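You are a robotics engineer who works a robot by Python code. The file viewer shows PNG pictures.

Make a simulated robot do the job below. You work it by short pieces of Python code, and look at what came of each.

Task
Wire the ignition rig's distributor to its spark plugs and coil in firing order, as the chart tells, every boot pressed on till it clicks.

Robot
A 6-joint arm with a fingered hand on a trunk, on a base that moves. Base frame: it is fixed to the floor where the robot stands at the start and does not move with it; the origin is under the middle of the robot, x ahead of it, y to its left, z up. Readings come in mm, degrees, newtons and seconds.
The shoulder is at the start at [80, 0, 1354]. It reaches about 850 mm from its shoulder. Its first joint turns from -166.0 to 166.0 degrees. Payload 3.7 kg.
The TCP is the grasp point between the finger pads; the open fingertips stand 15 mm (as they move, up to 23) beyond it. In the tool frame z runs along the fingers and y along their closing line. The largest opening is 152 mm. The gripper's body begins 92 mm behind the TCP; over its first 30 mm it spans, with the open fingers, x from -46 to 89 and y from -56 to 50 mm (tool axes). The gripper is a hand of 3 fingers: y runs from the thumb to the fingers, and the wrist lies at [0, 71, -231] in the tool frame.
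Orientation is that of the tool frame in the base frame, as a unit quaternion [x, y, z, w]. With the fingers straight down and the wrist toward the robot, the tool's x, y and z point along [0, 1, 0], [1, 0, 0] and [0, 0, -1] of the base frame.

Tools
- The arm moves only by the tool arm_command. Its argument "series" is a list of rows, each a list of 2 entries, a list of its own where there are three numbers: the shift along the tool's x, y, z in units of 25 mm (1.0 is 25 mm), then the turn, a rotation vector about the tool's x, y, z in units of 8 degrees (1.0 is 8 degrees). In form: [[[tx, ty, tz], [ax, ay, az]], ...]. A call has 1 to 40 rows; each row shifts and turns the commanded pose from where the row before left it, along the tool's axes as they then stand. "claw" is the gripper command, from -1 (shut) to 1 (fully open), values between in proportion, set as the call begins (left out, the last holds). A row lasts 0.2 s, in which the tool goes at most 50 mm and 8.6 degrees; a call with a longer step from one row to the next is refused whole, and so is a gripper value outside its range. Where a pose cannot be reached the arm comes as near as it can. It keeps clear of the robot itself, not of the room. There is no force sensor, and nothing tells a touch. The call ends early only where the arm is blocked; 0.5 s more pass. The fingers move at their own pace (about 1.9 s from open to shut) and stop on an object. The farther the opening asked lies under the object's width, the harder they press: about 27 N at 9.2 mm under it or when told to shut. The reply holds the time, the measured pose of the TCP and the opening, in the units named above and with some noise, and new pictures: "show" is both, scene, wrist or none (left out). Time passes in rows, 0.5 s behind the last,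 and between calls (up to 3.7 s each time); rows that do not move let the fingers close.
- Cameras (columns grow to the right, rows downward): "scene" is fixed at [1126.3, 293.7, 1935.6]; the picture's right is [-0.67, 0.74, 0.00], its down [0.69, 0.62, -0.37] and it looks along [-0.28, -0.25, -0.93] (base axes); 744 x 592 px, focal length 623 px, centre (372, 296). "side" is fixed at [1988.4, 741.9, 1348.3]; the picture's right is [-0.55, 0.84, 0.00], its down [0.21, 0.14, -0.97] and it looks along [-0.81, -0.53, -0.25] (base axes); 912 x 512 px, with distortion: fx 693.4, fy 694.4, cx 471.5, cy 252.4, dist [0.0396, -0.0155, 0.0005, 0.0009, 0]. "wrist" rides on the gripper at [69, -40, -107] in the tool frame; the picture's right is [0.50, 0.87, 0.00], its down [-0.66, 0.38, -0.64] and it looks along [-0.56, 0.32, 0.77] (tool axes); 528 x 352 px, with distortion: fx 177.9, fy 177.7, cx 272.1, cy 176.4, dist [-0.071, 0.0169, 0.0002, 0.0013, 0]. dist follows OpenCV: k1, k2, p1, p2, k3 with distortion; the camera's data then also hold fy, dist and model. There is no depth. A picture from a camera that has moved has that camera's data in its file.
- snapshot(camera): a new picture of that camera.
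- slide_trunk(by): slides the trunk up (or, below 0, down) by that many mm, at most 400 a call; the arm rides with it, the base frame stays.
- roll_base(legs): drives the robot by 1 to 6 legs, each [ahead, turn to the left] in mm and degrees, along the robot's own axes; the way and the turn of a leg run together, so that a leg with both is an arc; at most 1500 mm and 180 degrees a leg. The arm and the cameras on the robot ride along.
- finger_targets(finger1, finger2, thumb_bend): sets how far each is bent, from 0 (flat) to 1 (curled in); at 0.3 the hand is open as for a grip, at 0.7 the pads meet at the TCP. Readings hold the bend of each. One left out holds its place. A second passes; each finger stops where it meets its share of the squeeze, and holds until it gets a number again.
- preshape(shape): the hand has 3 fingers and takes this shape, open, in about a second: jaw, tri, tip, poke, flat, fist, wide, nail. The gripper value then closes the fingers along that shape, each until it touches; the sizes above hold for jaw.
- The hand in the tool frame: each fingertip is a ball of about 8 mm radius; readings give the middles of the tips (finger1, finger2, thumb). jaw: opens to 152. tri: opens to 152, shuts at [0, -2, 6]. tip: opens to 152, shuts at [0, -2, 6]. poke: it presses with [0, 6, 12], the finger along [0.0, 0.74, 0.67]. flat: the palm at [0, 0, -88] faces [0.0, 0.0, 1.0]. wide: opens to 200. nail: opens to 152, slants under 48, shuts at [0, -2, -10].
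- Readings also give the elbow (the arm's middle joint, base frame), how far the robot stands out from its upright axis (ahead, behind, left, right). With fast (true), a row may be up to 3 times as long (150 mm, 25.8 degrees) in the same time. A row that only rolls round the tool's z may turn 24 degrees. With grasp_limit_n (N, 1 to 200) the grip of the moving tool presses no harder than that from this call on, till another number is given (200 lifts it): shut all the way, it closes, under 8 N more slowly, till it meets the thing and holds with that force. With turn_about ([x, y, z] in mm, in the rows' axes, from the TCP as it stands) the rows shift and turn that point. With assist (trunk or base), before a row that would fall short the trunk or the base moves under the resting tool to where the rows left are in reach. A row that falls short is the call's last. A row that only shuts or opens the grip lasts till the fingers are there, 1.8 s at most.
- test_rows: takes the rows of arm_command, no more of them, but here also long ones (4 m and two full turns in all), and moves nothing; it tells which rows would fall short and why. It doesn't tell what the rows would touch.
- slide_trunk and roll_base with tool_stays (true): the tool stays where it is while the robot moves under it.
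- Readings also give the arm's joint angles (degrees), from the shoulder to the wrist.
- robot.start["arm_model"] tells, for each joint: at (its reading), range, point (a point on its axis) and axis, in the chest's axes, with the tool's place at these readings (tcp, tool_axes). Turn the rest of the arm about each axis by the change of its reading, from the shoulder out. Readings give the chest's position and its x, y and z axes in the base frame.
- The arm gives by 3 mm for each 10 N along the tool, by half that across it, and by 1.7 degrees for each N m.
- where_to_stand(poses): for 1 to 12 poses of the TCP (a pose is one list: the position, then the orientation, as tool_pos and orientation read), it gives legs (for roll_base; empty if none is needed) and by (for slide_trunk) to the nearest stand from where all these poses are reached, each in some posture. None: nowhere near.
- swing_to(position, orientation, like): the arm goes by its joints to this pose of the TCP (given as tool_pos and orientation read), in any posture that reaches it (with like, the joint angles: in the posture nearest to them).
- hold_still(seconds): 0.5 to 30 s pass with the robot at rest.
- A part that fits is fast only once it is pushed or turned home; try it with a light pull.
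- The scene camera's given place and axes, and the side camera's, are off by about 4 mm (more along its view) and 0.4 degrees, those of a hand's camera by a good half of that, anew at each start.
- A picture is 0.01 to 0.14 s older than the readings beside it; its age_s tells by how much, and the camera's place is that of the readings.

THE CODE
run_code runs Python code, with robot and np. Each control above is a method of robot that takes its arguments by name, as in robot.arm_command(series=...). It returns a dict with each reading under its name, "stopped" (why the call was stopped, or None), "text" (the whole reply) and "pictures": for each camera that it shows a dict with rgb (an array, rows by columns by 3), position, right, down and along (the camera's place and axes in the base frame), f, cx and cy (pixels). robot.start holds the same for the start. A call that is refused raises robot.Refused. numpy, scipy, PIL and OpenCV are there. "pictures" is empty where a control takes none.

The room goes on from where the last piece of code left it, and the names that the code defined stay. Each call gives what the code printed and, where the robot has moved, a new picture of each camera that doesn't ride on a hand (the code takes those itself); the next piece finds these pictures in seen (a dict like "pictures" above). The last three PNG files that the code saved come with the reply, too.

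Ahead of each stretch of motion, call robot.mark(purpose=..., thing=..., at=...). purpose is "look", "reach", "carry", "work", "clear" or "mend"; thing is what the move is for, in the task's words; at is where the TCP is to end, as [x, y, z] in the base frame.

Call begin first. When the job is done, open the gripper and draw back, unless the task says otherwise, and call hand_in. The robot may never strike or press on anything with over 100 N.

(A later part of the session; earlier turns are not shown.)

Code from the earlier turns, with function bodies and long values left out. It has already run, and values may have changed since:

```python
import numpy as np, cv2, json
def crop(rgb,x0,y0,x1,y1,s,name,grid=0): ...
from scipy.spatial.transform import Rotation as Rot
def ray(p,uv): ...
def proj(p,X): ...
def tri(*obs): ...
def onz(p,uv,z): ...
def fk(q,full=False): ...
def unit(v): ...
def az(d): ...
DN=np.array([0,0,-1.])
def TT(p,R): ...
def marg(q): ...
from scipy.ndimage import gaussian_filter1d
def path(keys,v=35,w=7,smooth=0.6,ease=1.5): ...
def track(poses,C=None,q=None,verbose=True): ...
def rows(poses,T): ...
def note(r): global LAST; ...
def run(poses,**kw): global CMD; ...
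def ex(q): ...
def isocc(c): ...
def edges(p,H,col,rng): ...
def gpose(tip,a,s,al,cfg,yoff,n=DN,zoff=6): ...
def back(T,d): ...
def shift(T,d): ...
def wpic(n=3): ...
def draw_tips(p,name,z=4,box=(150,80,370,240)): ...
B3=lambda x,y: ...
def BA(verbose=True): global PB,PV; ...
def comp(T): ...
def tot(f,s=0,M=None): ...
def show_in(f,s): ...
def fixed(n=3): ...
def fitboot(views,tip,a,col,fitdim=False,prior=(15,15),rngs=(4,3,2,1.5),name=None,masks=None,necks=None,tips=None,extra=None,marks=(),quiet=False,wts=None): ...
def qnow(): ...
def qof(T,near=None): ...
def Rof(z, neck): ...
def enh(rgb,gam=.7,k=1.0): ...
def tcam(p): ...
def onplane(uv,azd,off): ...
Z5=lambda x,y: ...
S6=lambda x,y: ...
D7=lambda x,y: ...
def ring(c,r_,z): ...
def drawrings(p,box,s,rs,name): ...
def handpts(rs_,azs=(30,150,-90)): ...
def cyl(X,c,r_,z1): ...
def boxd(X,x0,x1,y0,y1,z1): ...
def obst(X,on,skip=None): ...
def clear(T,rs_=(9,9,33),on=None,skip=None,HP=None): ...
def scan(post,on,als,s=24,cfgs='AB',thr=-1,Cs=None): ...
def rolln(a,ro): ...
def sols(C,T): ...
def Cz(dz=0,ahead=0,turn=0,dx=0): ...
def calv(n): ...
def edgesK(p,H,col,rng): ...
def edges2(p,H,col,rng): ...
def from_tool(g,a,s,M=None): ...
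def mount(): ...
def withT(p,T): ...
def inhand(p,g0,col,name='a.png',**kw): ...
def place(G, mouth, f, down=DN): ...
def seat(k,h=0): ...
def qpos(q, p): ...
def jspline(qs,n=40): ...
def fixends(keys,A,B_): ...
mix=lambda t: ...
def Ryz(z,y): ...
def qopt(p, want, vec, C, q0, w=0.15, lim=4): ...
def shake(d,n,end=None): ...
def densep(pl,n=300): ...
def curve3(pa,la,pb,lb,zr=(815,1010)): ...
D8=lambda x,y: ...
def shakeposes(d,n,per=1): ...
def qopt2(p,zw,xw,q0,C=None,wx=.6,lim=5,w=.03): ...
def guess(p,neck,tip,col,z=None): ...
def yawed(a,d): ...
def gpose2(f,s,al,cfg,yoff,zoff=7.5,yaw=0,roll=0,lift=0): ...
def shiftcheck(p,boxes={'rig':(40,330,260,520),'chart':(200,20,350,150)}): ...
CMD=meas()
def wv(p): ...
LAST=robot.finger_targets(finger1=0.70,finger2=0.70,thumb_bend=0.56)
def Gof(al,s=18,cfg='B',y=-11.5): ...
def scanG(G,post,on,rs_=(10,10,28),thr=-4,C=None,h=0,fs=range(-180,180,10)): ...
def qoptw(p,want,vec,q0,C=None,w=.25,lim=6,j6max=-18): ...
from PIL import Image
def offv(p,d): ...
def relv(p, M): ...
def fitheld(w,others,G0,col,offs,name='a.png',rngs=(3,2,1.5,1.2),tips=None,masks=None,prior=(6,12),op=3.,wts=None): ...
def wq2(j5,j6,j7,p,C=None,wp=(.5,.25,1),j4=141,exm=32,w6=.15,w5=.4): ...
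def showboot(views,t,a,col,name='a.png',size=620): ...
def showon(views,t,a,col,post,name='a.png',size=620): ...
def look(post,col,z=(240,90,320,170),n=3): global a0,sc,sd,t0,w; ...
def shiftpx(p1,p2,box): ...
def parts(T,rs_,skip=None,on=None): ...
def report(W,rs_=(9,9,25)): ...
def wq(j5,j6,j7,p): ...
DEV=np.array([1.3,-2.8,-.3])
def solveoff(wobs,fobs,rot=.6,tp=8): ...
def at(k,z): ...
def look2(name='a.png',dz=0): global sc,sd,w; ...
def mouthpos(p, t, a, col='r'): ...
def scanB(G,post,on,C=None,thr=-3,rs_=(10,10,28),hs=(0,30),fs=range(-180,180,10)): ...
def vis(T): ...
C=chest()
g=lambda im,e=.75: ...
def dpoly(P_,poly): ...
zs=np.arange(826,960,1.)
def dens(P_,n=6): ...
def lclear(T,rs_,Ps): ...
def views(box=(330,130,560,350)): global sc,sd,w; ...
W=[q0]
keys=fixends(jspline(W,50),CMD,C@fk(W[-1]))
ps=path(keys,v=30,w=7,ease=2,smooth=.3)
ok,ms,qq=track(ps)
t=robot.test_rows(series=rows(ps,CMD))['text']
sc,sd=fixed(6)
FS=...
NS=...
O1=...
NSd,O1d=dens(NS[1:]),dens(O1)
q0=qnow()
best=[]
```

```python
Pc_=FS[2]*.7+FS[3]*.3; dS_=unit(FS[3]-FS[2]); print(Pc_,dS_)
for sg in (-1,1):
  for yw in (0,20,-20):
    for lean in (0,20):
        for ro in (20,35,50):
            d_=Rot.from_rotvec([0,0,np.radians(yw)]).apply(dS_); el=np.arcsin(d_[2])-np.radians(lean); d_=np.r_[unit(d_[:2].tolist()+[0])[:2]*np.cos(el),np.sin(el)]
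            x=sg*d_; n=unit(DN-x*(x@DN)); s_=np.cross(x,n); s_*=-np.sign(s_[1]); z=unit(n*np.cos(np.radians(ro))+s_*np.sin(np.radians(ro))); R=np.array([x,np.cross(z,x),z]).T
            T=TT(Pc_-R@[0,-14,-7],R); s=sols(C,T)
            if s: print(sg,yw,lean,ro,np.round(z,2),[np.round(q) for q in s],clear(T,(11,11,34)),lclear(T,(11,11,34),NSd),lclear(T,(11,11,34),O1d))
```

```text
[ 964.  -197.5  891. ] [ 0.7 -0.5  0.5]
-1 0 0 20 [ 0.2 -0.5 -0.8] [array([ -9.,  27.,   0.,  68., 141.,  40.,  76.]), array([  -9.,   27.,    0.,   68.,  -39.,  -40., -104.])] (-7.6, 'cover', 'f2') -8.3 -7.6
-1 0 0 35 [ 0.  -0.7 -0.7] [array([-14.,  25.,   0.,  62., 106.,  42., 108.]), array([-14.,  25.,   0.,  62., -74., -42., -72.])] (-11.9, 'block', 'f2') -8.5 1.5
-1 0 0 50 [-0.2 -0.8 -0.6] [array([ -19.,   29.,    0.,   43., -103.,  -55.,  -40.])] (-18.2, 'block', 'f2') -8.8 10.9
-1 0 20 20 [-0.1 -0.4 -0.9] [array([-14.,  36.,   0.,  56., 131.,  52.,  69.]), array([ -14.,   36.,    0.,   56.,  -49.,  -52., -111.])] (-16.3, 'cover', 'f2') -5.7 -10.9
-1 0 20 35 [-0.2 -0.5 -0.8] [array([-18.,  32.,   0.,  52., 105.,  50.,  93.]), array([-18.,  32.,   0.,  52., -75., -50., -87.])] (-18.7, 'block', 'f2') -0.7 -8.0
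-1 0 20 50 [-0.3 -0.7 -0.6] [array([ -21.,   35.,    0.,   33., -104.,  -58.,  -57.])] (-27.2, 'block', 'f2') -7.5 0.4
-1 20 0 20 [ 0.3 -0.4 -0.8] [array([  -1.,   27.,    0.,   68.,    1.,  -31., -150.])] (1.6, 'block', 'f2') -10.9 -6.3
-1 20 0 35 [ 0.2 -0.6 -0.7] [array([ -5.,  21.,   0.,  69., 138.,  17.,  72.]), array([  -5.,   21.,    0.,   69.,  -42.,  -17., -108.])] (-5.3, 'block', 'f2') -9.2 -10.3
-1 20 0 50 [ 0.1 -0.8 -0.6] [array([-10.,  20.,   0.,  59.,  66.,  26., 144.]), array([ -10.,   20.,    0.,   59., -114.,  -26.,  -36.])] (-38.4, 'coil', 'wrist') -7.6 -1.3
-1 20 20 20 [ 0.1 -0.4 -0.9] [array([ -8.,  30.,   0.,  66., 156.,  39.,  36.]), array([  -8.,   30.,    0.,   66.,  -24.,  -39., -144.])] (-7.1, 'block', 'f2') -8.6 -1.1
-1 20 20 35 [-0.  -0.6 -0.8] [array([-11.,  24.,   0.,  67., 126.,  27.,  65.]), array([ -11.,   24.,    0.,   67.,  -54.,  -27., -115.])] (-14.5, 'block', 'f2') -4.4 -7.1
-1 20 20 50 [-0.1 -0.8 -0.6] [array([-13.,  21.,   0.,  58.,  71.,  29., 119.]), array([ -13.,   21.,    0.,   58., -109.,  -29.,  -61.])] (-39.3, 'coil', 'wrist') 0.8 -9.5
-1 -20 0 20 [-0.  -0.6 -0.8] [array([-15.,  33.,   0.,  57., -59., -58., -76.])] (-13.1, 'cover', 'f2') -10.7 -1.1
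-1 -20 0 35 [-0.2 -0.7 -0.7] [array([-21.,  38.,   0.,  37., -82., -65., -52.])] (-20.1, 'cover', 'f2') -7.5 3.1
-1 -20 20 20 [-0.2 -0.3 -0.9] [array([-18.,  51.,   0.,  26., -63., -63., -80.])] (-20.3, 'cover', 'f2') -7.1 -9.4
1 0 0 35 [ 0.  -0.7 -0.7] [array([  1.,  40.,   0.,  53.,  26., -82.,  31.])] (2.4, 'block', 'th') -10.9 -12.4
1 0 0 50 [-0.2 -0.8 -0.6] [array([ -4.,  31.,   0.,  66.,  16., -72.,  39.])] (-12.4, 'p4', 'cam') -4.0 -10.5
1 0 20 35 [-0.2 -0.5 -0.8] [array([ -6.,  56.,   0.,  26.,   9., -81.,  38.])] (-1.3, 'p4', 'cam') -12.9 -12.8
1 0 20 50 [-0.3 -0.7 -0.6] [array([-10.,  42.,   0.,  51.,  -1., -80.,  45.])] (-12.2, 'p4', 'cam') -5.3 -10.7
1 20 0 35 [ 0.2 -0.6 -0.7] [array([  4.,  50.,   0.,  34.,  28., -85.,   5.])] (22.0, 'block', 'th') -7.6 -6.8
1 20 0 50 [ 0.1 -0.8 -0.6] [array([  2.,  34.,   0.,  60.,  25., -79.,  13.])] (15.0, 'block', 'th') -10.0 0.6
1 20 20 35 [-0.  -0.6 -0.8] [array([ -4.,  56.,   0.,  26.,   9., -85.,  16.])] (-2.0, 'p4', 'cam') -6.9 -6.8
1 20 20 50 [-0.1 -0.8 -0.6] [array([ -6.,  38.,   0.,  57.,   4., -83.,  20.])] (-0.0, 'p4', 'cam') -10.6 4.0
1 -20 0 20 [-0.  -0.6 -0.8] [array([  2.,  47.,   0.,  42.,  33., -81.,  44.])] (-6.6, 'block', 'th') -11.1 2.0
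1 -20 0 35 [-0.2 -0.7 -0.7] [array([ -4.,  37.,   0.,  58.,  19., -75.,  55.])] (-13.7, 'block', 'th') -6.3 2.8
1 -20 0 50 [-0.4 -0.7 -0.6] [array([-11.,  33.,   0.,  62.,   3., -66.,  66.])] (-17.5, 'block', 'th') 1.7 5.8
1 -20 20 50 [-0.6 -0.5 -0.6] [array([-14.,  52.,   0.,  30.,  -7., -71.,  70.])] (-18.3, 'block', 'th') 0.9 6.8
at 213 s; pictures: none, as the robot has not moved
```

```python
for k in (0.,.35):
  Pc_=FS[2]*(1-k)+FS[1]*k; dS_=unit(FS[3]-FS[1]); print(Pc_,dS_)
  for sg in (-1,1):
   for yw in (0,15):
    for lean in (0,15):
        for ro in (0,12,25):
            d_=Rot.from_rotvec([0,0,np.radians(yw)]).apply(dS_); el=np.arcsin(d_[2])-np.radians(lean); d_=np.r_[unit(d_[:2].tolist()+[0])[:2]*np.cos(el),np.sin(el)]
            x=sg*d_; n=unit(DN-x*(x@DN)); s_=np.cross(x,n); s_*=-np.sign(s_[1]); z=unit(n*np.cos(np.radians(ro))+s_*np.sin(np.radians(ro))); R=np.array([x,np.cross(z,x),z]).T
            T=TT(Pc_-R@[0,-13,-5],R); c=clear(T,(10,10,31)); l1_,l2_=lclear(T,(10,10,31),NSd),lclear(T,(10,10,31),O1d)
            if c[0]<5 or min(l1_,l2_)<-2: continue
            print(' ',sg,yw,lean,ro,np.round(z,2),{dz:[np.round(q).astype(int).tolist() for q in sols(Cz(dz),T)] for dz in (0,-100)},c,l1_,l2_)
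```

```text
[ 954.4 -191.4  885. ] [ 0.7 -0.5  0.5]
  -1 15 0 0 [ 0.5 -0.1 -0.9] {0: [[4, 38, 0, 55, 16, -47, -161]], -100: [[4, 40, 0, 73, 13, -66, -155]]} (17.5, 'block', 'f2') -1.6 -0.6
  1 15 0 0 [ 0.5 -0.1 -0.9] {0: [], -100: []} (29.2, 'chart', 'f2') 6.4 -2.0
  1 15 15 0 [ 0.2 -0.1 -1. ] {0: [], -100: []} (27.9, 'block', 'f1') 6.4 -1.7
[ 944.4 -184.9  878. ] [ 0.7 -0.5  0.5]
at 213 s; pictures: none, as the robot has not moved
```

```python
crop(g(sc['rgb']),160,295,300,455,7,'a.png',10); crop(g(sd['rgb']),330,215,440,335,9,'b.png',10)
```

```text
at 213 s; pictures: a.png, b.png
```

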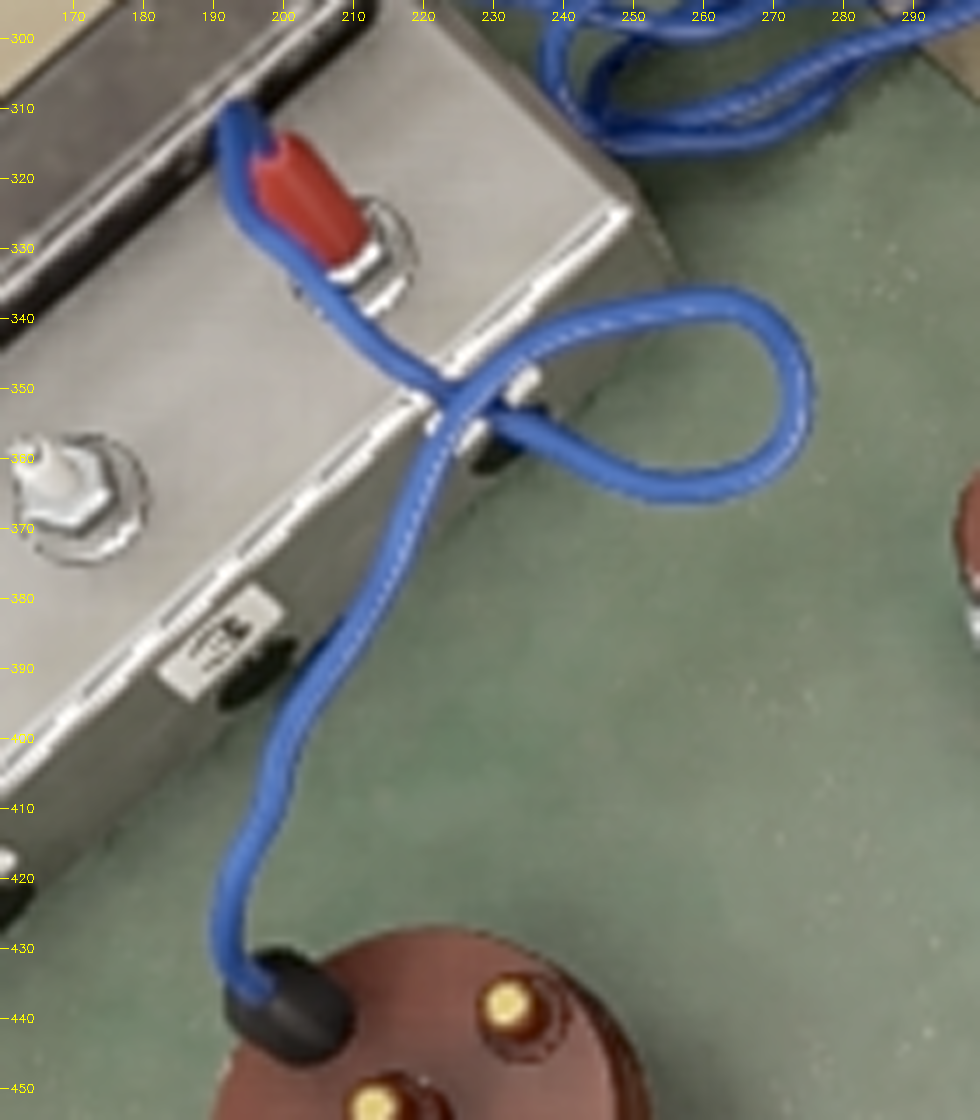

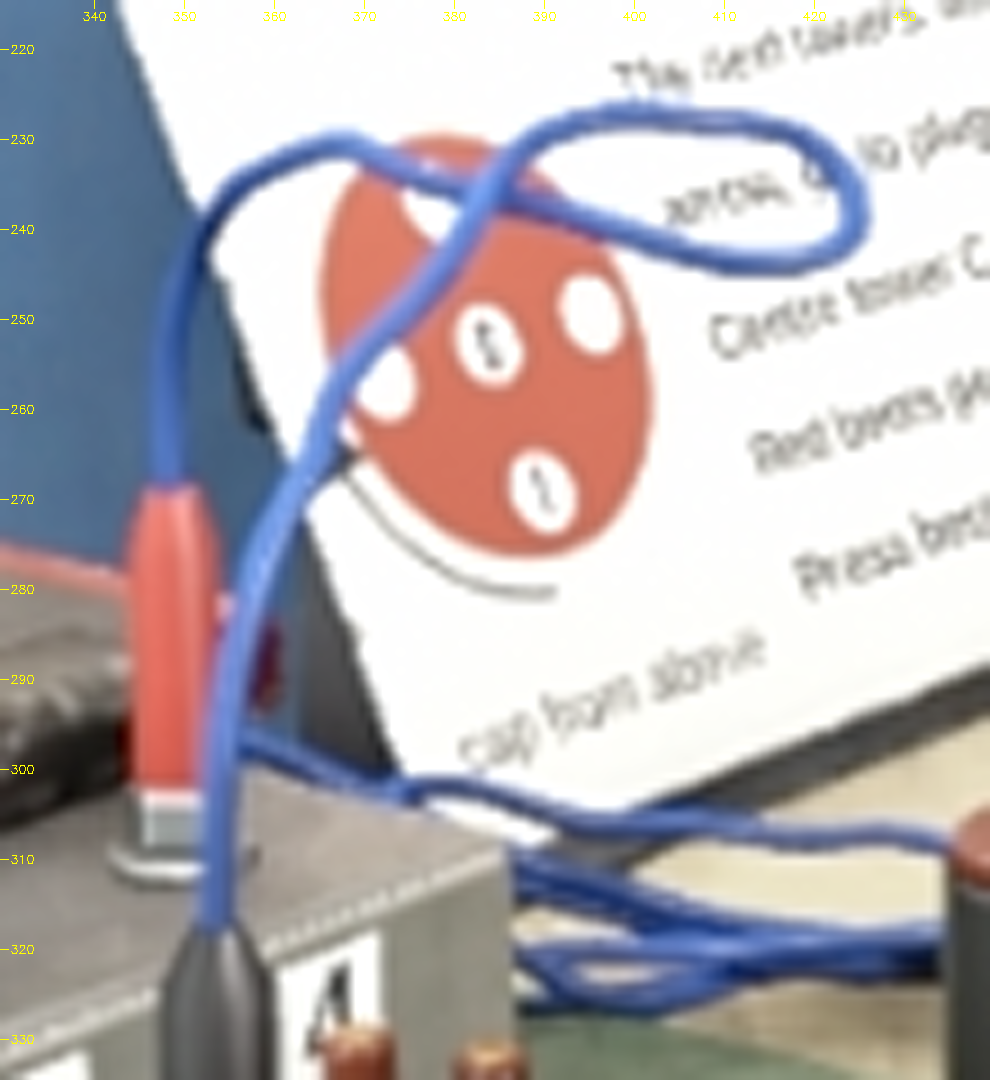

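```python
def lead3d(la,lb,pa=None,pb=None):
    # match two picture polylines of one lead, end to end, by dynamic programming on the rays' gaps
    pa=pa or sc; pb=pb or sd
    def rs(l,n):
        l=np.array(l,float); s=np.r_[0,np.cumsum(np.linalg.norm(np.diff(l,axis=0),axis=1))]; t=np.linspace(0,s[-1],n); return np.c_[np.interp(t,s,l[:,0]),np.interp(t,s,l[:,1])]
    A,B_=rs(la,70),rs(lb,110); ra=np.array([ray(pa,u)[1] for u in A]); rb=np.array([ray(pb,u)[1] for u in B_]); oa,ob=pa['position'],pb['position']
    n=np.cross(ra[:,None],rb[None]); n/=np.linalg.norm(n,axis=2)[...,None]; E=np.minimum(np.abs(n@(ob-oa)),12)**2
    D=np.full(E.shape,1e9); D[0]=E[0]+np.arange(len(B_))*3; P_=np.zeros(E.shape,int)
    for i in range(1,len(A)):
        for j in range(len(B_)):
            ks=np.arange(max(0,j-8),j+1); c=D[i-1,ks]+.25*(j-ks-1.5)**2; k=c.argmin(); D[i,j]=c[k]+E[i,j]; P_[i,j]=ks[k]
    j=int((D[-1]+np.arange(len(B_))[::-1]*3).argmin()); X=[]
    for i in range(len(A)-1,-1,-1): X.append(tri((pa,A[i]),(pb,B_[j]))[0]); j=P_[i,j]
    X=gaussian_filter1d(np.array(X[::-1]),1,axis=0,mode='nearest'); print('length',round(np.linalg.norm(np.diff(X,axis=0),axis=1).sum()),X[::6].round().astype(int).tolist()); return X
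L1=lead3d([(196,436),(192,430),(193,420),(198,409),(202,396),(212,382),(219,366),(225,353),(235,344),(250,339),(263,338),(271,343),(274,352),(269,361),(258,364.5),(246,362),(232,354),(215,346),(203,333),(194,324),(192.5,313),(195,311),(198,317)],
 [(353,317),(354,297),(357,281),(362,269),(367,257),(377,246),(383,236),(389,229.5),(400,227.5),(415,229),(422,233),(424.5,238),(422,242),(415,243.7),(405,242),(390,238),(378,234.5),(367,230.5),(356,235),(350,244),(348,255),(348.5,269)])
LEADS={'L1':dens(L1,3)}
def scanC(G,post,on,dxs=(0,150,300),rs_=(10,10,28),thr=-2.5,fs=range(-180,61,10),hs=(0,32),leads=None,dz=0):
    o=[]; P_=np.vstack(list((leads or LEADS).values()))
    for f in fs:
        T=place(G,seat(post,0),f); c=clear(T,rs_,on=on,skip=post)
        if c[0]<thr: continue
        l=min(lclear(place(G,seat(post,h),f),rs_,P_) for h in hs); ok=''
        for dx in dxs:
            s=[sols(Cz(dz,dx=dx),place(G,seat(post,h),f)) for h in hs]; ok+='X' if all(s) else '.'
        if 'X' in ok: o.append(f'{f}:{c[0]:.0f}/L{min(l,99):.0f}[{ok}]')
    print('  ',post,sorted(on),' '.join(o))
ALL={'T3','p4','C','coil','T4','T2','T1'}
for cfg in 'BA':
    print(cfg); Gk=Gof(30,19,cfg,-11.5); Gr_=Gof(24,30,cfg,-10)
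    for post,on in [('C',{'T3','p4'}),('C',{'T3','p4','T4'}),('coil',{'T3','p4','C'}),('T4',{'T3','p4','C','coil'}),('T2',{'T3','p4','C','coil','T4'}),('T1',ALL-{'T1'})]: scanC(Gk,post,on)
    for post,on in [('p3',{'T3','p4'}),('p3',ALL|{'p2'}),('p3',ALL-{'T4','T1'}),('p2',{'T3','p4'}),('p2',ALL|{'p3'}),('p1',ALL|{'p2','p3'})]: scanC(Gr_,post,on,thr=3)
```

```text
length 490 [[1197, -8, 969], [1172, -10, 1033], [1142, -16, 1055], [1110, -20, 1071], [1079, -27, 1082], [1048, -18, 1082], [1030, 5, 1072], [1052, 18, 1060], [1072, -6, 1065], [1082, -39, 1072], [1085, -73, 1076], [1073, -126, 1035]]
B
   C ['T3', 'p4'] -110:-2/L21[..X] -100:3/L24[..X] -90:6/L26[.XX] -80:3/L24[XX.] -70:-2/L21[XX.] -20:-1/L8[XX.] -10:-1/L5[XX.]
   C ['T3', 'T4', 'p4'] -110:-2/L21[..X] -100:-1/L24[..X] -20:-1/L8[XX.] -10:-1/L5[XX.]
   coil ['C', 'T3', 'p4'] -140:4/L7[..X] -130:4/L11[..X] -120:4/L16[.XX] -110:4/L22[.XX] -100:4/L29[X.X] -90:4/L34[X.X] -80:4/L40[X.X] -70:4/L44[..X] -60:4/L48[..X] -50:4/L52[.XX] -40:4/L56[.X.] -30:4/L59[XX.] -20:4/L62[X..] -10:4/L64[X..] 0:4/L66[..X] 20:4/L66[.X.] 30:4/L62[.X.] 50:4/L53[X..]
   T4 ['C', 'T3', 'coil', 'p4'] -60:-0/L33[X..] -50:-0/L36[X.X] -40:1/L38[X.X] 30:6/L-8[..X] 40:6/L-2[.X.] 50:3/L2[XX.]
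   T2 ['C', 'T3', 'T4', 'coil', 'p4'] -110:1/L34[..X] -100:-1/L32[..X]
   T1 ['C', 'T2', 'T3', 'T4', 'coil', 'p4'] -110:3/L51[..X] -100:4/L54[..X] -90:4/L57[.X.] -80:5/L58[XX.] -70:5/L55[XX.] -60:6/L52[X..] -50:6/L49[X..] -40:4/L47[X.X] -30:-2/L45[X..]
   p3 ['T3', 'p4'] -140:7/L23[..X] -90:4/L-32[XXX] -80:21/L-29[XXX] -70:15/L-20[XXX] -60:5/L-11[XXX]
   p3 ['C', 'T1', 'T2', 'T3', 'T4', 'coil', 'p2', 'p4'] -140:4/L23[..X] -80:6/L-29[XXX] -70:15/L-20[XXX] -60:5/L-11[XXX]
   p3 ['C', 'T2', 'T3', 'coil', 'p4'] -140:7/L23[..X] -80:9/L-29[XXX] -70:15/L-20[XXX] -60:5/L-11[XXX]
   p2 ['T3', 'p4'] -130:16/L63[..X] -120:24/L59[..X] -110:10/L35[.XX] -50:12/L-30[XXX] -40:13/L-36[XXX] -30:13/L-29[XXX] -20:3/L-50[XX.] -10:4/L-45[XX.]
   p2 ['C', 'T1', 'T2', 'T3', 'T4', 'coil', 'p3', 'p4'] -130:16/L63[..X] -120:24/L59[..X] -110:5/L35[.XX]
   p1 ['C', 'T1', 'T2', 'T3', 'T4', 'coil', 'p2', 'p3', 'p4'] -120:24/L99[..X] -110:24/L99[..X] -100:25/L95[..X] -90:25/L71[.XX] -80:23/L48[.XX] -70:16/L29[.XX] -60:6/L22[XXX]
A
   C ['T3', 'p4'] -160:-2/L11[X.X] -110:-1/L24[XX.] -100:5/L25[XX.] -90:5/L22[X.X] -80:2/L19[XXX] -70:-2/L16[XXX] -20:-1/L-17[X..]
   C ['T3', 'T4', 'p4'] -160:-2/L11[X.X] -110:-1/L24[XX.] -100:1/L25[XX.] -90:-2/L22[X.X]
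   coil ['C', 'T3', 'p4'] -180:4/L-4[..X] -170:4/L2[..X] -160:4/L10[.XX] -150:4/L19[.XX] -140:4/L29[X.X] -130:4/L38[X.X] -120:4/L47[X.X] -110:4/L53[..X] -100:4/L58[..X] -90:4/L63[.XX] -80:4/L67[.X.] -70:4/L66[X..] -60:4/L64[X..]
   T4 ['C', 'T3', 'coil', 'p4'] -80:-0/L32[X.X] -70:2/L34[XXX] -60:4/L37[XX.] -50:7/L37[XX.] -40:6/L31[X..]
   T2 ['C', 'T3', 'T4', 'coil', 'p4'] -180:5/L30[.X.] -150:2/L38[X.X] -140:1/L39[..X] -130:0/L36[.XX] -120:-1/L33[.X.]
   T1 ['C', 'T2', 'T3', 'T4', 'coil', 'p4'] -150:-0/L45[..X] -130:6/L50[.X.] -120:6/L53[.X.] -110:5/L56[XX.] -100:5/L59[X..] -90:4/L56[X..] -80:3/L53[X.X] -70:2/L50[X.X] -60:1/L48[XX.] -50:0/L45[XX.] -40:-1/L41[X..] -30:-1/L37[X..]
   p3 ['T3', 'p4'] -160:18/L65[..X] -150:14/L44[..X] -140:12/L24[.XX] -130:6/L3[XXX] -100:6/L-32[XXX] -90:20/L-30[XXX] -80:24/L-25[XXX] -70:24/L-42[XXX] -60:22/L-28[XXX] -50:10/L-8[XXX]
   p3 ['C', 'T1', 'T2', 'T3', 'T4', 'coil', 'p2', 'p4'] -100:6/L-32[XXX] -90:20/L-30[XXX] -80:5/L-25[XXX] -60:7/L-28[XXX] -50:10/L-8[XXX]
   p3 ['C', 'T2', 'T3', 'coil', 'p4'] -160:18/L65[..X] -150:14/L44[..X] -140:12/L24[.XX] -130:6/L3[XXX] -100:6/L-32[XXX] -90:20/L-30[XXX] -80:5/L-25[XXX] -60:7/L-28[XXX] -50:10/L-8[XXX]
   p2 ['T3', 'p4'] -150:14/L93[..X] -140:12/L82[.XX] -130:13/L72[.XX] -120:18/L55[XXX] -110:25/L34[XXX] -100:15/L13[XXX] -60:14/L-48[XXX] -50:13/L-42[XXX] -40:4/L-21[XXX]
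   p2 ['C', 'T1', 'T2', 'T3', 'T4', 'coil', 'p3', 'p4'] -150:14/L93[..X] -140:12/L82[.XX] -130:13/L72[.XX] -120:18/L55[XXX] -110:12/L34[XXX] -100:5/L13[XXX] -60:14/L-48[XXX] -50:11/L-42[XXX]
   p1 ['C', 'T1', 'T2', 'T3', 'T4', 'coil', 'p2', 'p3', 'p4'] -140:25/L99[..X] -130:25/L99[.XX] -120:25/L99[.XX] -110:25/L99[.XX] -100:25/L80[XXX] -90:21/L48[XXX] -80:7/L16[XXX] -60:12/L-40[XXX] -50:12/L-42[XXX]
at 213 s; pictures: none, as the robot has not moved
```

```python
Gk=Gof(30,19,'B',-11.5); Gr_=Gof(26,30,'B',-10)
picks={'Bk':(guess(sc,(451,254),(463,236),'k'),18,30),'Br':(guess(sc,(427,264),(437,239),'r'),30,22),'K5':(guess(sc,(344,281),(367,281),'k'),18,30),'K1':(guess(sc,(353,241),(371,228),'k'),18,30),'R3':(guess(sc,(356,271),(390,268),'r',845),30,22),'R2':(guess(sc,(362,265),(391,253),'r'),30,22)}
for k,(f,s,al) in picks.items(): print(k,f[0],round(np.degrees(np.arctan2(f[1][1],f[1][0]))%360))
wins={'C':(Gk,(-100,-90,-80)),'coil':(Gk,(-120,-100,-80,-60,-40)),'T4':(Gk,(-50,-40)),'T2':(Gk,(-130,-120,-110)),'T1':(Gk,(-110,-100,-90,-80,-70,-60)),'p3':(Gr_,(-145,-140,-135)),'p2':(Gr_,(-130,-120,-110)),'p1':(Gr_,(-120,-110,-100,-90))}
def okk(C_,Ts): return all(any(q[3]>22 and marg(q)>5 for q in sols(C_,T)) for T in Ts)
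for dx in (200,250,300,350):
  for dy in (0,-50):
    for dz in (60,0,-80,-160,-240):
        C_=TT([0,dy,0],np.eye(3))@Cz(dz,dx=dx)
        a=[k for k,(f,s,al) in picks.items() if okk(C_,[gpose2(f,s,al,'B',-14)])]
        b={k:[f for f in fs if okk(C_,[place(G_,seat(k,h),f) for h in (0,40)])] for k,(G_,fs) in wins.items()}
        print(dx,dy,dz,a,'|',' '.join(f"{k}{len(v)}" for k,v in b.items() if v))
```

```text
Bk [588.8  47.6 829.2] 189
Br [625.6  12.5 827. ] 201
K5 [787.6 -27.1 829.2] 132
K1 [698.  -99.5 829.2] 171
R3 [744.6 -10.  845. ] 138
R2 [711.8 -34.1 827. ] 157
200 0 60 [] | C3 coil2 T13 p21 p11
200 0 0 ['Bk', 'Br', 'R3'] | C3 coil3 T12 p22 p12
200 0 -80 ['Bk', 'Br', 'K5', 'K1', 'R2'] | C2 coil2 T41 T11 p21 p13
200 0 -160 ['Bk', 'Br', 'K1', 'R2'] | coil1 p21 p12
200 0 -240 ['Bk', 'Br', 'K1', 'R2'] | p12
200 -50 60 ['Bk', 'Br', 'K5', 'R3'] | C2 coil1 T11 p21 p12
200 -50 0 ['Bk', 'Br', 'K5', 'K1', 'R2'] | C2 coil2 T11 p21 p12
200 -50 -80 ['Bk', 'Br', 'K5', 'K1', 'R2'] | coil1 p12
200 -50 -160 ['Bk', 'Br', 'K1', 'R2'] | p12
200 -50 -240 ['Bk', 'Br', 'K1', 'R2'] | p11
250 0 60 [] | C2 coil3 T41 T12 p21 p12
250 0 0 ['R3'] | C2 coil3 T41 T12 p22 p13
250 0 -80 ['Bk', 'Br', 'K5', 'K1', 'R2'] | C2 coil3 T41 p21 p13
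250 0 -160 ['Bk', 'Br', 'K1', 'R2'] | coil1 p21 p12
250 0 -240 ['Bk', 'Br', 'K1', 'R2'] | coil1 p21 p12
250 -50 60 ['R3'] | C1 T11 p22 p13
250 -50 0 ['Bk', 'Br', 'K5', 'K1', 'R2'] | C1 coil1 p21 p13
250 -50 -80 ['Bk', 'Br', 'K5', 'K1', 'R2'] | coil1 p21 p12
250 -50 -160 ['Bk', 'Br', 'K1', 'R2'] | coil1 p21 p12
250 -50 -240 ['Bk', 'Br', 'K1', 'R2'] | p12
300 0 60 [] | C1 coil3 T42 T21 T12 p22 p13
300 0 0 [] | C2 coil4 T42 T21 T12 p31 p22 p14
300 0 -80 ['R2'] | C1 coil4 T42 T11 p22 p13
300 0 -160 ['Bk', 'Br', 'K1', 'R2'] | coil2 p22 p13
300 0 -240 ['Bk', 'Br', 'K1', 'R2'] | coil2 p21 p13
300 -50 60 [] | coil1 p31 p22 p14
300 -50 0 ['R3', 'R2'] | coil2 p22 p13
300 -50 -80 ['Bk', 'Br', 'K1', 'R2'] | coil2 T41 p21 p13
300 -50 -160 ['Bk', 'Br', 'K1', 'R2'] | coil2 p21 p12
300 -50 -240 ['Bk', 'Br', 'K1', 'R2'] | coil1 p21 p12
350 0 60 [] | C1 coil3 T41 T22 T11 p31 p23 p14
350 0 0 [] | C1 coil4 T41 T21 T11 p32 p23 p14
350 0 -80 [] | coil5 T42 T21 T11 p31 p22 p14
350 0 -160 ['K5', 'R2'] | coil3 T41 p22 p13
350 0 -240 ['R2'] | coil2 T41 p22 p13
350 -50 60 [] | coil3 T21 p32 p23 p14
350 -50 0 [] | coil4 T41 T21 p31 p22 p14
350 -50 -80 ['K5', 'R2'] | coil3 T42 p22 p13
350 -50 -160 ['K1', 'R2'] | coil2 p22 p13
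350 -50 -240 ['Bk', 'Br', 'K1', 'R2'] | coil2 p21 p13
at 213 s; pictures: none, as the robot has not moved
```

```python
Pc=FS[2].copy(); dS_=unit(FS[3]-FS[1]); d_=Rot.from_rotvec([0,0,np.radians(12)]).apply(dS_); x=-d_; z=unit(DN-x*(x@DN)); R=np.array([x,np.cross(z,x),z]).T
TC=TT(Pc-R@[0,-13,-5],R); TP=shift(TC,-z*42-DEV); qp=sols(C,TP); print(qp,sols(C,TC)); qp=qp[0]
q0=qnow(); W=[q0,wq2(28,-82,117,(832,90,930)),wq2(22,-80,20,(865,-30,985)),wq2(16,-62,-90,(905,-140,975)),qp]
for q in W: T=C@fk(q); print(q,T[:3,3],T[:3,2],clear(T,(22,22,45)),lclear(T,(22,22,45),LEADS['L1']))
keys=fixends(jspline(W,80),CMD,TP); ps=path(keys,v=36,w=8.3,ease=1.5,smooth=.3); ok,ms,qq=track(ps)
print(min(clear(T,(22,22,45)) for T in ps),min(lclear(T,(22,22,45),LEADS['L1']) for T in ps),len(ps)); print(robot.test_rows(series=rows(ps[:40],CMD))['text'])
```

```text
[array([   5.8,   35.1,    0. ,   67.8,   12.8,  -56.4, -156.1])] [array([   3.4,   36.9,    0. ,   56.2,   12.2,  -46.4, -155.7])]
[ 20.7 -12.7   0.  124.5  29.5 -72.7 119.9] [832.9 104.7 866.5] [-0.2 -0.3 -1. ] (28.2, 'table', 'f2') 186.6
[ 18.8  -9.9   0.  134.6  28.  -82.  117. ] [831.   91.1 929.7] [-0.2 -0.3 -0.9] (85.1, 'coilbody', 'th') 159.5
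[ 11.8  -6.3   0.  124.2  22.  -80.   20. ] [864.  -28.9 984.7] [-0.1 -1.  -0.3] (51.4, 'coil', 'cam') 77.0
[ 15.7  16.5   0.   93.2  16.  -62.  -90. ] [ 904.  -138.9  974.7] [ 0.6 -0.7 -0.3] (96.2, 'table', 'cam') 138.2
[   5.8   35.1    0.    67.8   12.8  -56.4 -156.1] [ 941.  -170.   917.6] [ 0.5 -0.2 -0.9] (38.6, 'block', 'f2') 88.1
rows 38 maxstep 8.4 minmarg 12.1 end [   6.    34.9    0.    68.1   12.9  -56.6 -156.2]
(29.7, 'coilbody', 'cam') 73.4 38
every row is in reach
fingertips at the last pose, as now bent (base frame): [[942.0, -170.0, 910.0], [949.0, -173.0, 914.0], [942.0, -179.0, 912.0]]
at 213 s; pictures: scene, side
```

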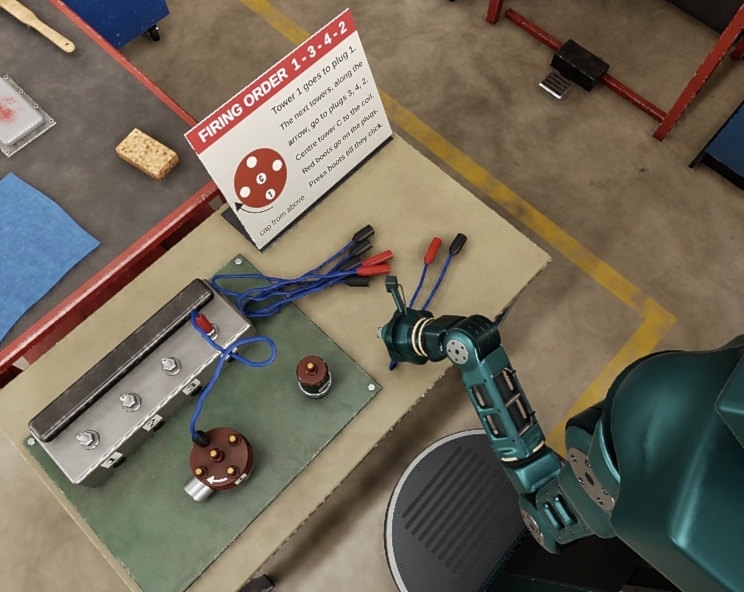

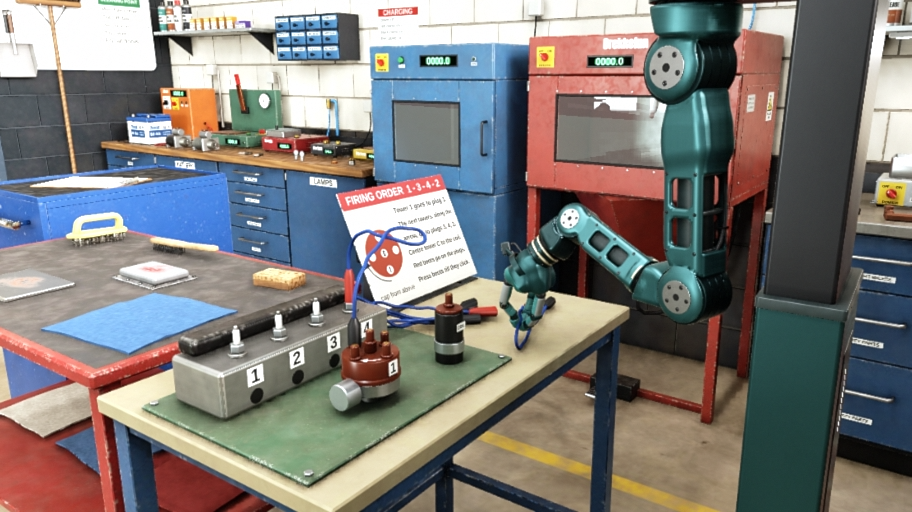

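```python
robot.mark(purpose="clear",thing="second lead, laid on the table",at=[831,91,930])
r=robot.finger_targets(finger1=.62,finger2=.62,thumb_bend=.54); note(r); print(LAST['fingertips']); views((460,260,600,370))
```

```text
t 214.2 pos [833.1, 104.1, 867.8] dev [ 1.9 -2.2 -0.1] ang [-0.1 -0.1  0.1] q [20.7, -12.7, 0.0, 124.6, 29.5, -72.7, 119.9] stopped None
[[20.0, 12.2, 6.7], [-19.7, 11.3, 6.4], [0.4, -36.9, 6.8]]
at 214 s; pictures: scene, side, c.png, b.png
```

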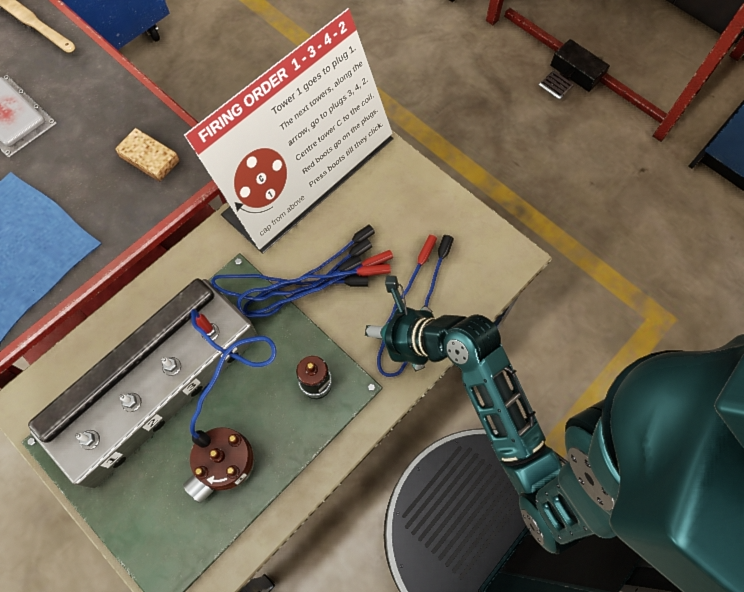

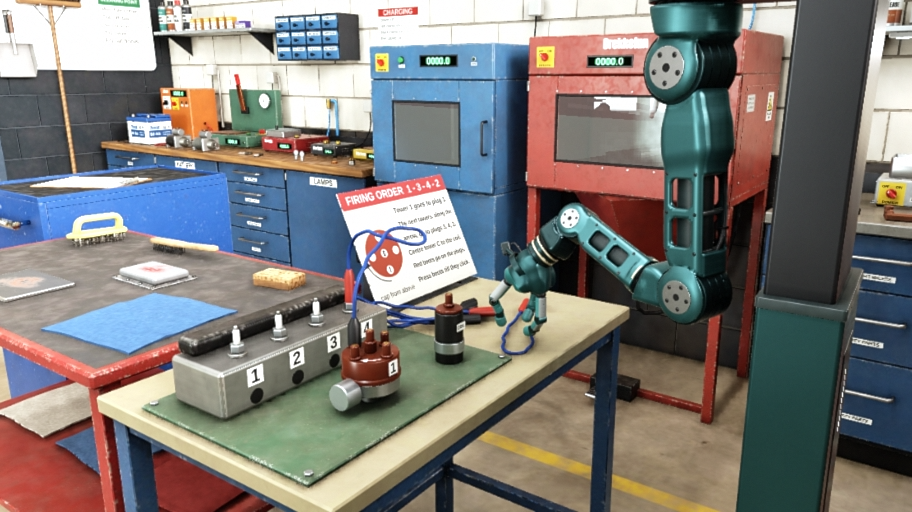

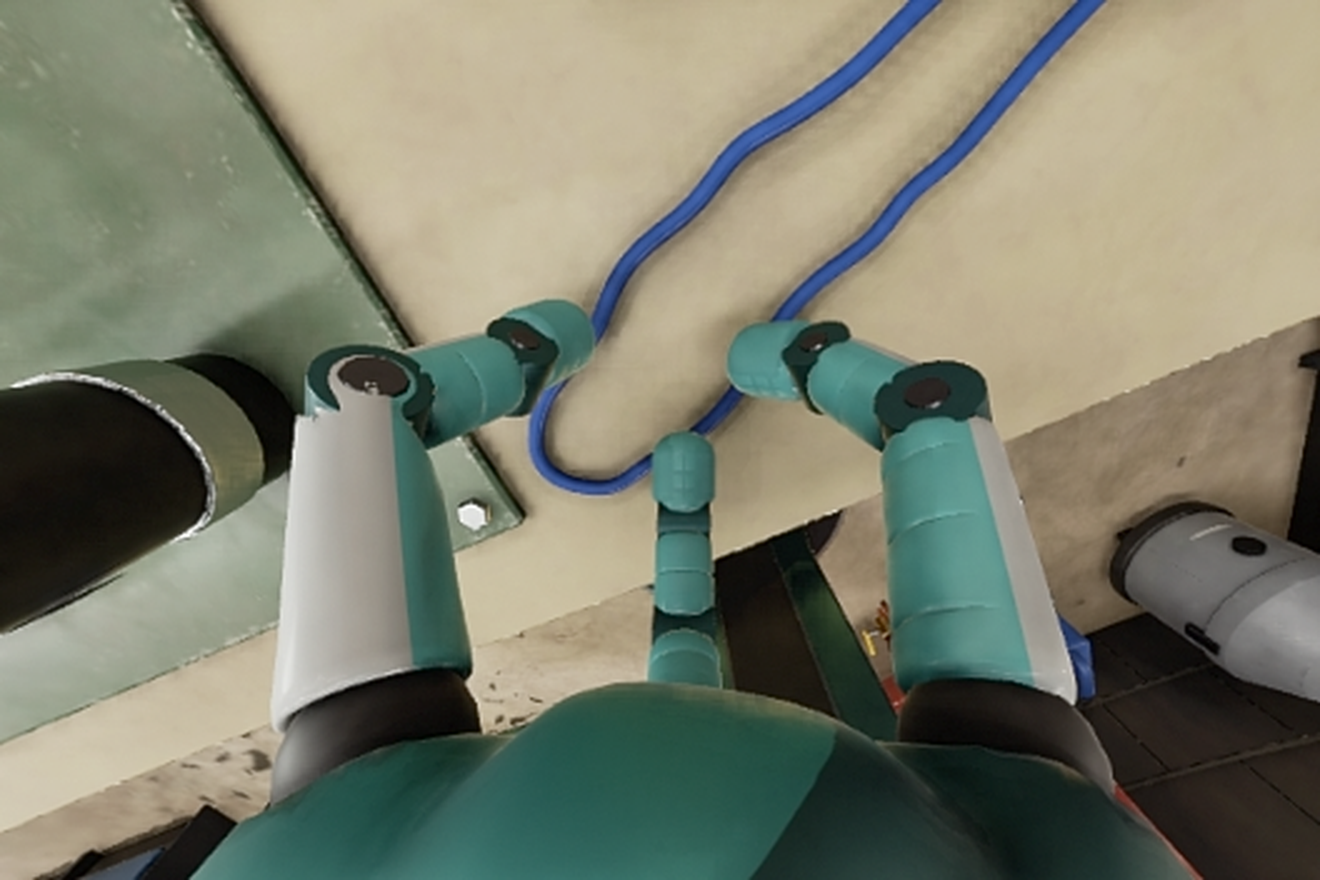

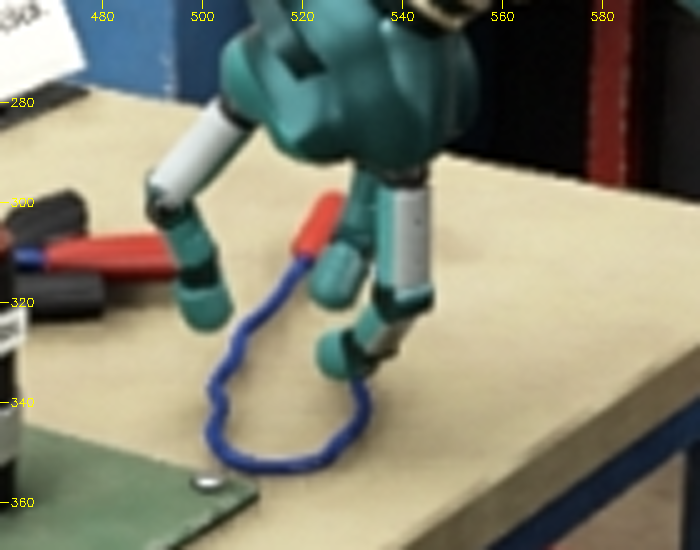

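```python
robot.mark(purpose="reach",thing="bend of the coil lead",at=TC[:3,3].round().tolist())
r=run(ps); sc2,sd2=sc,sd; w=wpic(4); Image.fromarray(g(w['rgb'],.8)).resize((1848,1232),Image.LANCZOS).save('c.png')
print(proj(wv(w),FS)*3.5); print(proj(wv(w),NS)*3.5); print(proj(wv(w),O1)*3.5)
```

```text
t 222.2 pos [941.5, -171.4, 916.8] dev [ 0.6 -1.4 -0.8] ang [ 0.1 -0.3 -0.1] q [5.9, 35.3, 0.0, 67.0, 13.1, -55.9, -156.2] stopped None
[[1282.6  202.4]
 [1017.3  347. ]
 [ 909.1  470.7]
 [ 816.8  573.5]
 [ 833.2  605.4]]
[[ 833.2  605.4]
 [ 917.1  581.8]
 [ 997.5  539.6]
 [1108.5  504.6]
 [1172.8  406.7]
 [1336.2  306.1]]
[[1553.8  162.8]
 [1267.8  360.6]
 [1065.5  532.3]
 [1019.3  588.2]
 [1024.3  604.6]
 [1065.   554.1]]
at 222 s; pictures: scene, side, c.png
```

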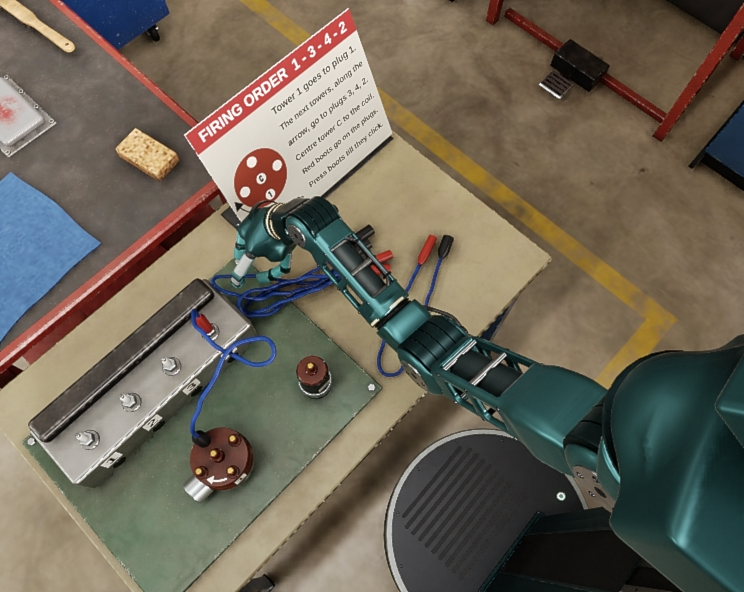

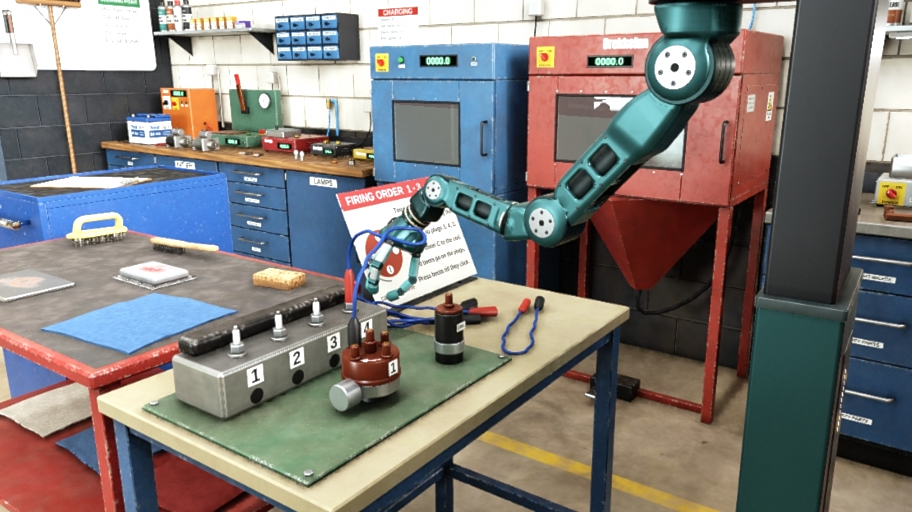

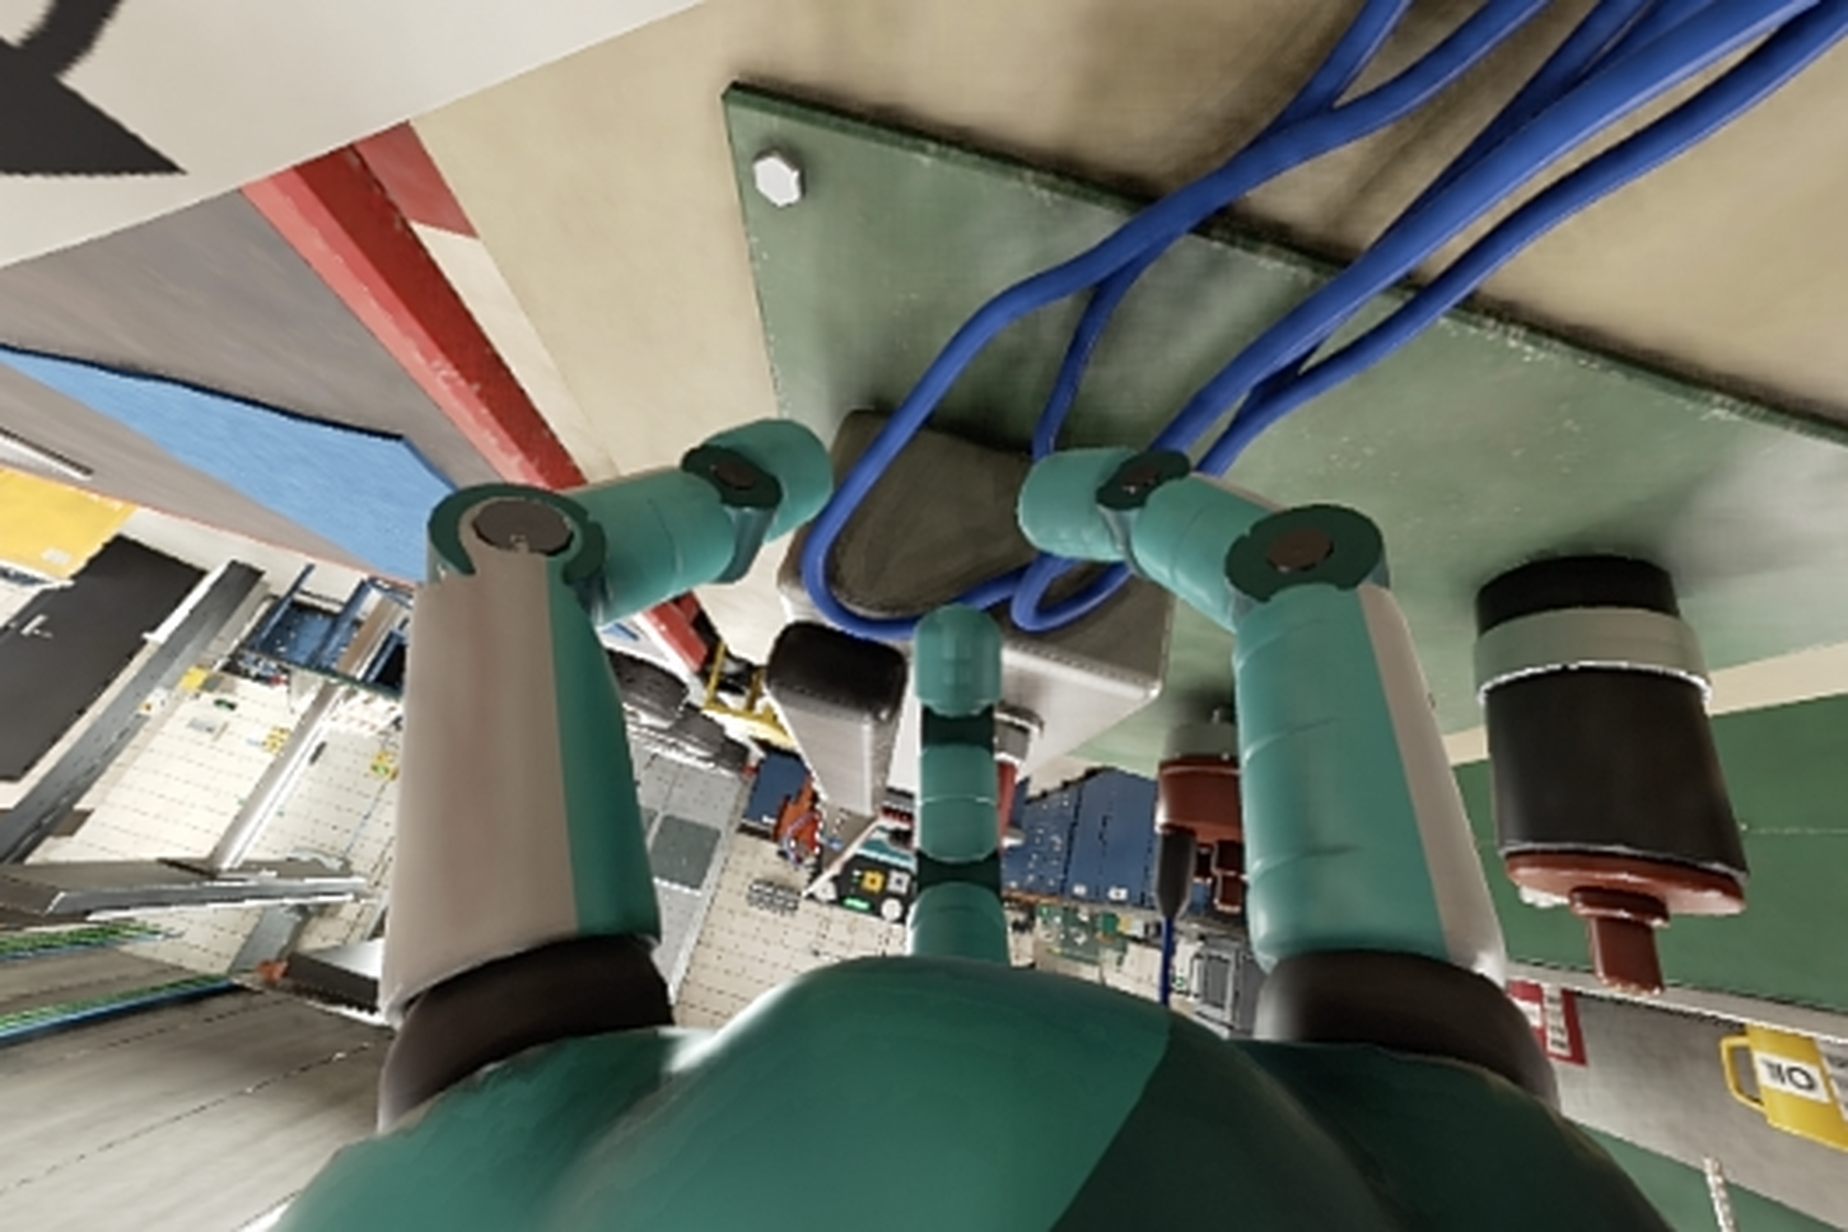

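```python
Wc=np.array([(1400,95),(1280,150),(1180,215),(1090,270),(1000,312),(940,375),(880,455),(830,520),(812,560),(820,600),(860,627),(910,630),(975,598),(1030,570)])/3.5-.36
def fix(uvs):
    o=[]
    for uv in uvs:
        X=np.array([onz(sc2,uv,z) for z in zs]); d1=dpoly(proj(wv(w),X),Wc); d1[(zs<840)|(zs>915)]=99; o.append(X[d1.argmin()]); print(uv,o[-1],round(d1.min(),1))
    return np.array(o)
FS=fix([(270,278.5),(260,275.5),(250,275.5),(240,275.6),(228,276),(217,276.5)]); NS2=fix([(213,282),(219,289),(228,293),(238,295)])
Pc=(FS[3]+FS[4])/2; TC=TT(Pc-R@[0,-12,-5],R); print(Pc,[np.linalg.inv(TC)[:3]@np.r_[p,1] for p in FS],[np.linalg.inv(TC)[:3]@np.r_[p,1] for p in NS2],parts(TC,(10,10,33)),lclear(TC,(10,10,33),dens(NS2)),lclear(TC,(10,10,33),O1d),sols(C,TC))
```

```text
(270, 278.5) [ 914.2 -161.9  848. ] 0.2
(260, 275.5) [ 924.  -177.3  855. ] 0.1
(250, 275.5) [ 938.  -188.2  862. ] 0.3
(240, 275.6) [ 952.6 -196.8  873. ] 0.3
(228, 276) [ 970.  -206.9  885. ] 0.3
(217, 276.5) [ 987.9 -207.8  912. ] 0.2
(213, 282) [ 999.6 -206.6  909. ] 0.0
(219, 289) [ 995.6 -211.4  861. ] 0.2
(228, 293) [ 987.1 -202.6  840. ] 0.2
(238, 295) [ 984.7 -161.4  895. ] 0.4
[ 961.3 -201.9  879. ] [array([65.9,  8.6, -6.2]), array([49.7, -2.4, -5.2]), array([31.6, -7.5, -3.1]), array([ 11.6, -10.4,  -4.6]), array([-11.6, -13.6,  -5.4]), array([-39.7,  -8.1, -20.7])] [array([-47.4,  -2.8, -13. ]), array([-22.3,  -8.7,  28. ]), array([-2.4, -3.5, 41. ]), array([-14.3,  34.1, -15.3])] {'f1': (31.2, 'table'), 'f2': (9.2, 'block'), 'th': (29.0, 'chart'), 'palm': (62.8, 'chart'), 'wrist': (131.6, 'p4'), 'cam': (61.2, 'chart')} 1.4 2.5 [array([   2.6,   40.1,    0. ,   48.9,   12.3,  -42.2, -155.9])]
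at 222 s; pictures: none, as the robot has not moved
```

```python
r=robot.finger_targets(finger1=.695,finger2=.695,thumb_bend=.565); note(r); print(LAST['fingertips'])
D2=np.array([.8,-1.8,-.6]); TCc=shift(TC,-D2); ps=path([CMD,shift(TCc,-TC[:3,2]*24),TCc],v=18,ease=1,smooth=.3); track(ps)
r=run(ps); w=wpic(2); crop(g(w['rgb']),150,40,370,230,5,'a.png',20)
```

```text
t 223.0 pos [941.5, -171.7, 916.8] dev [ 0.6 -1.7 -0.8] ang [ 0.  -0.4 -0.2] q [5.9, 35.3, 0.0, 67.0, 13.1, -55.9, -156.1] stopped None
[[8.9, 4.7, 5.9], [-8.8, 4.6, 6.3], [-0.1, -34.9, 5.7]]
rows 5 maxstep 4.6 minmarg 15.9 end [   2.8   39.2    0.    50.7   12.4  -43.2 -155.9]
t 224.4 pos [966.0, -193.3, 876.1] dev [-1.  -3.6  0.9] ang [-0.1 -0.5 -0.1] q [2.9, 40.0, 0.0, 49.0, 13.1, -42.3, -156.3] stopped None
at 224 s; pictures: scene, side, a.png
```

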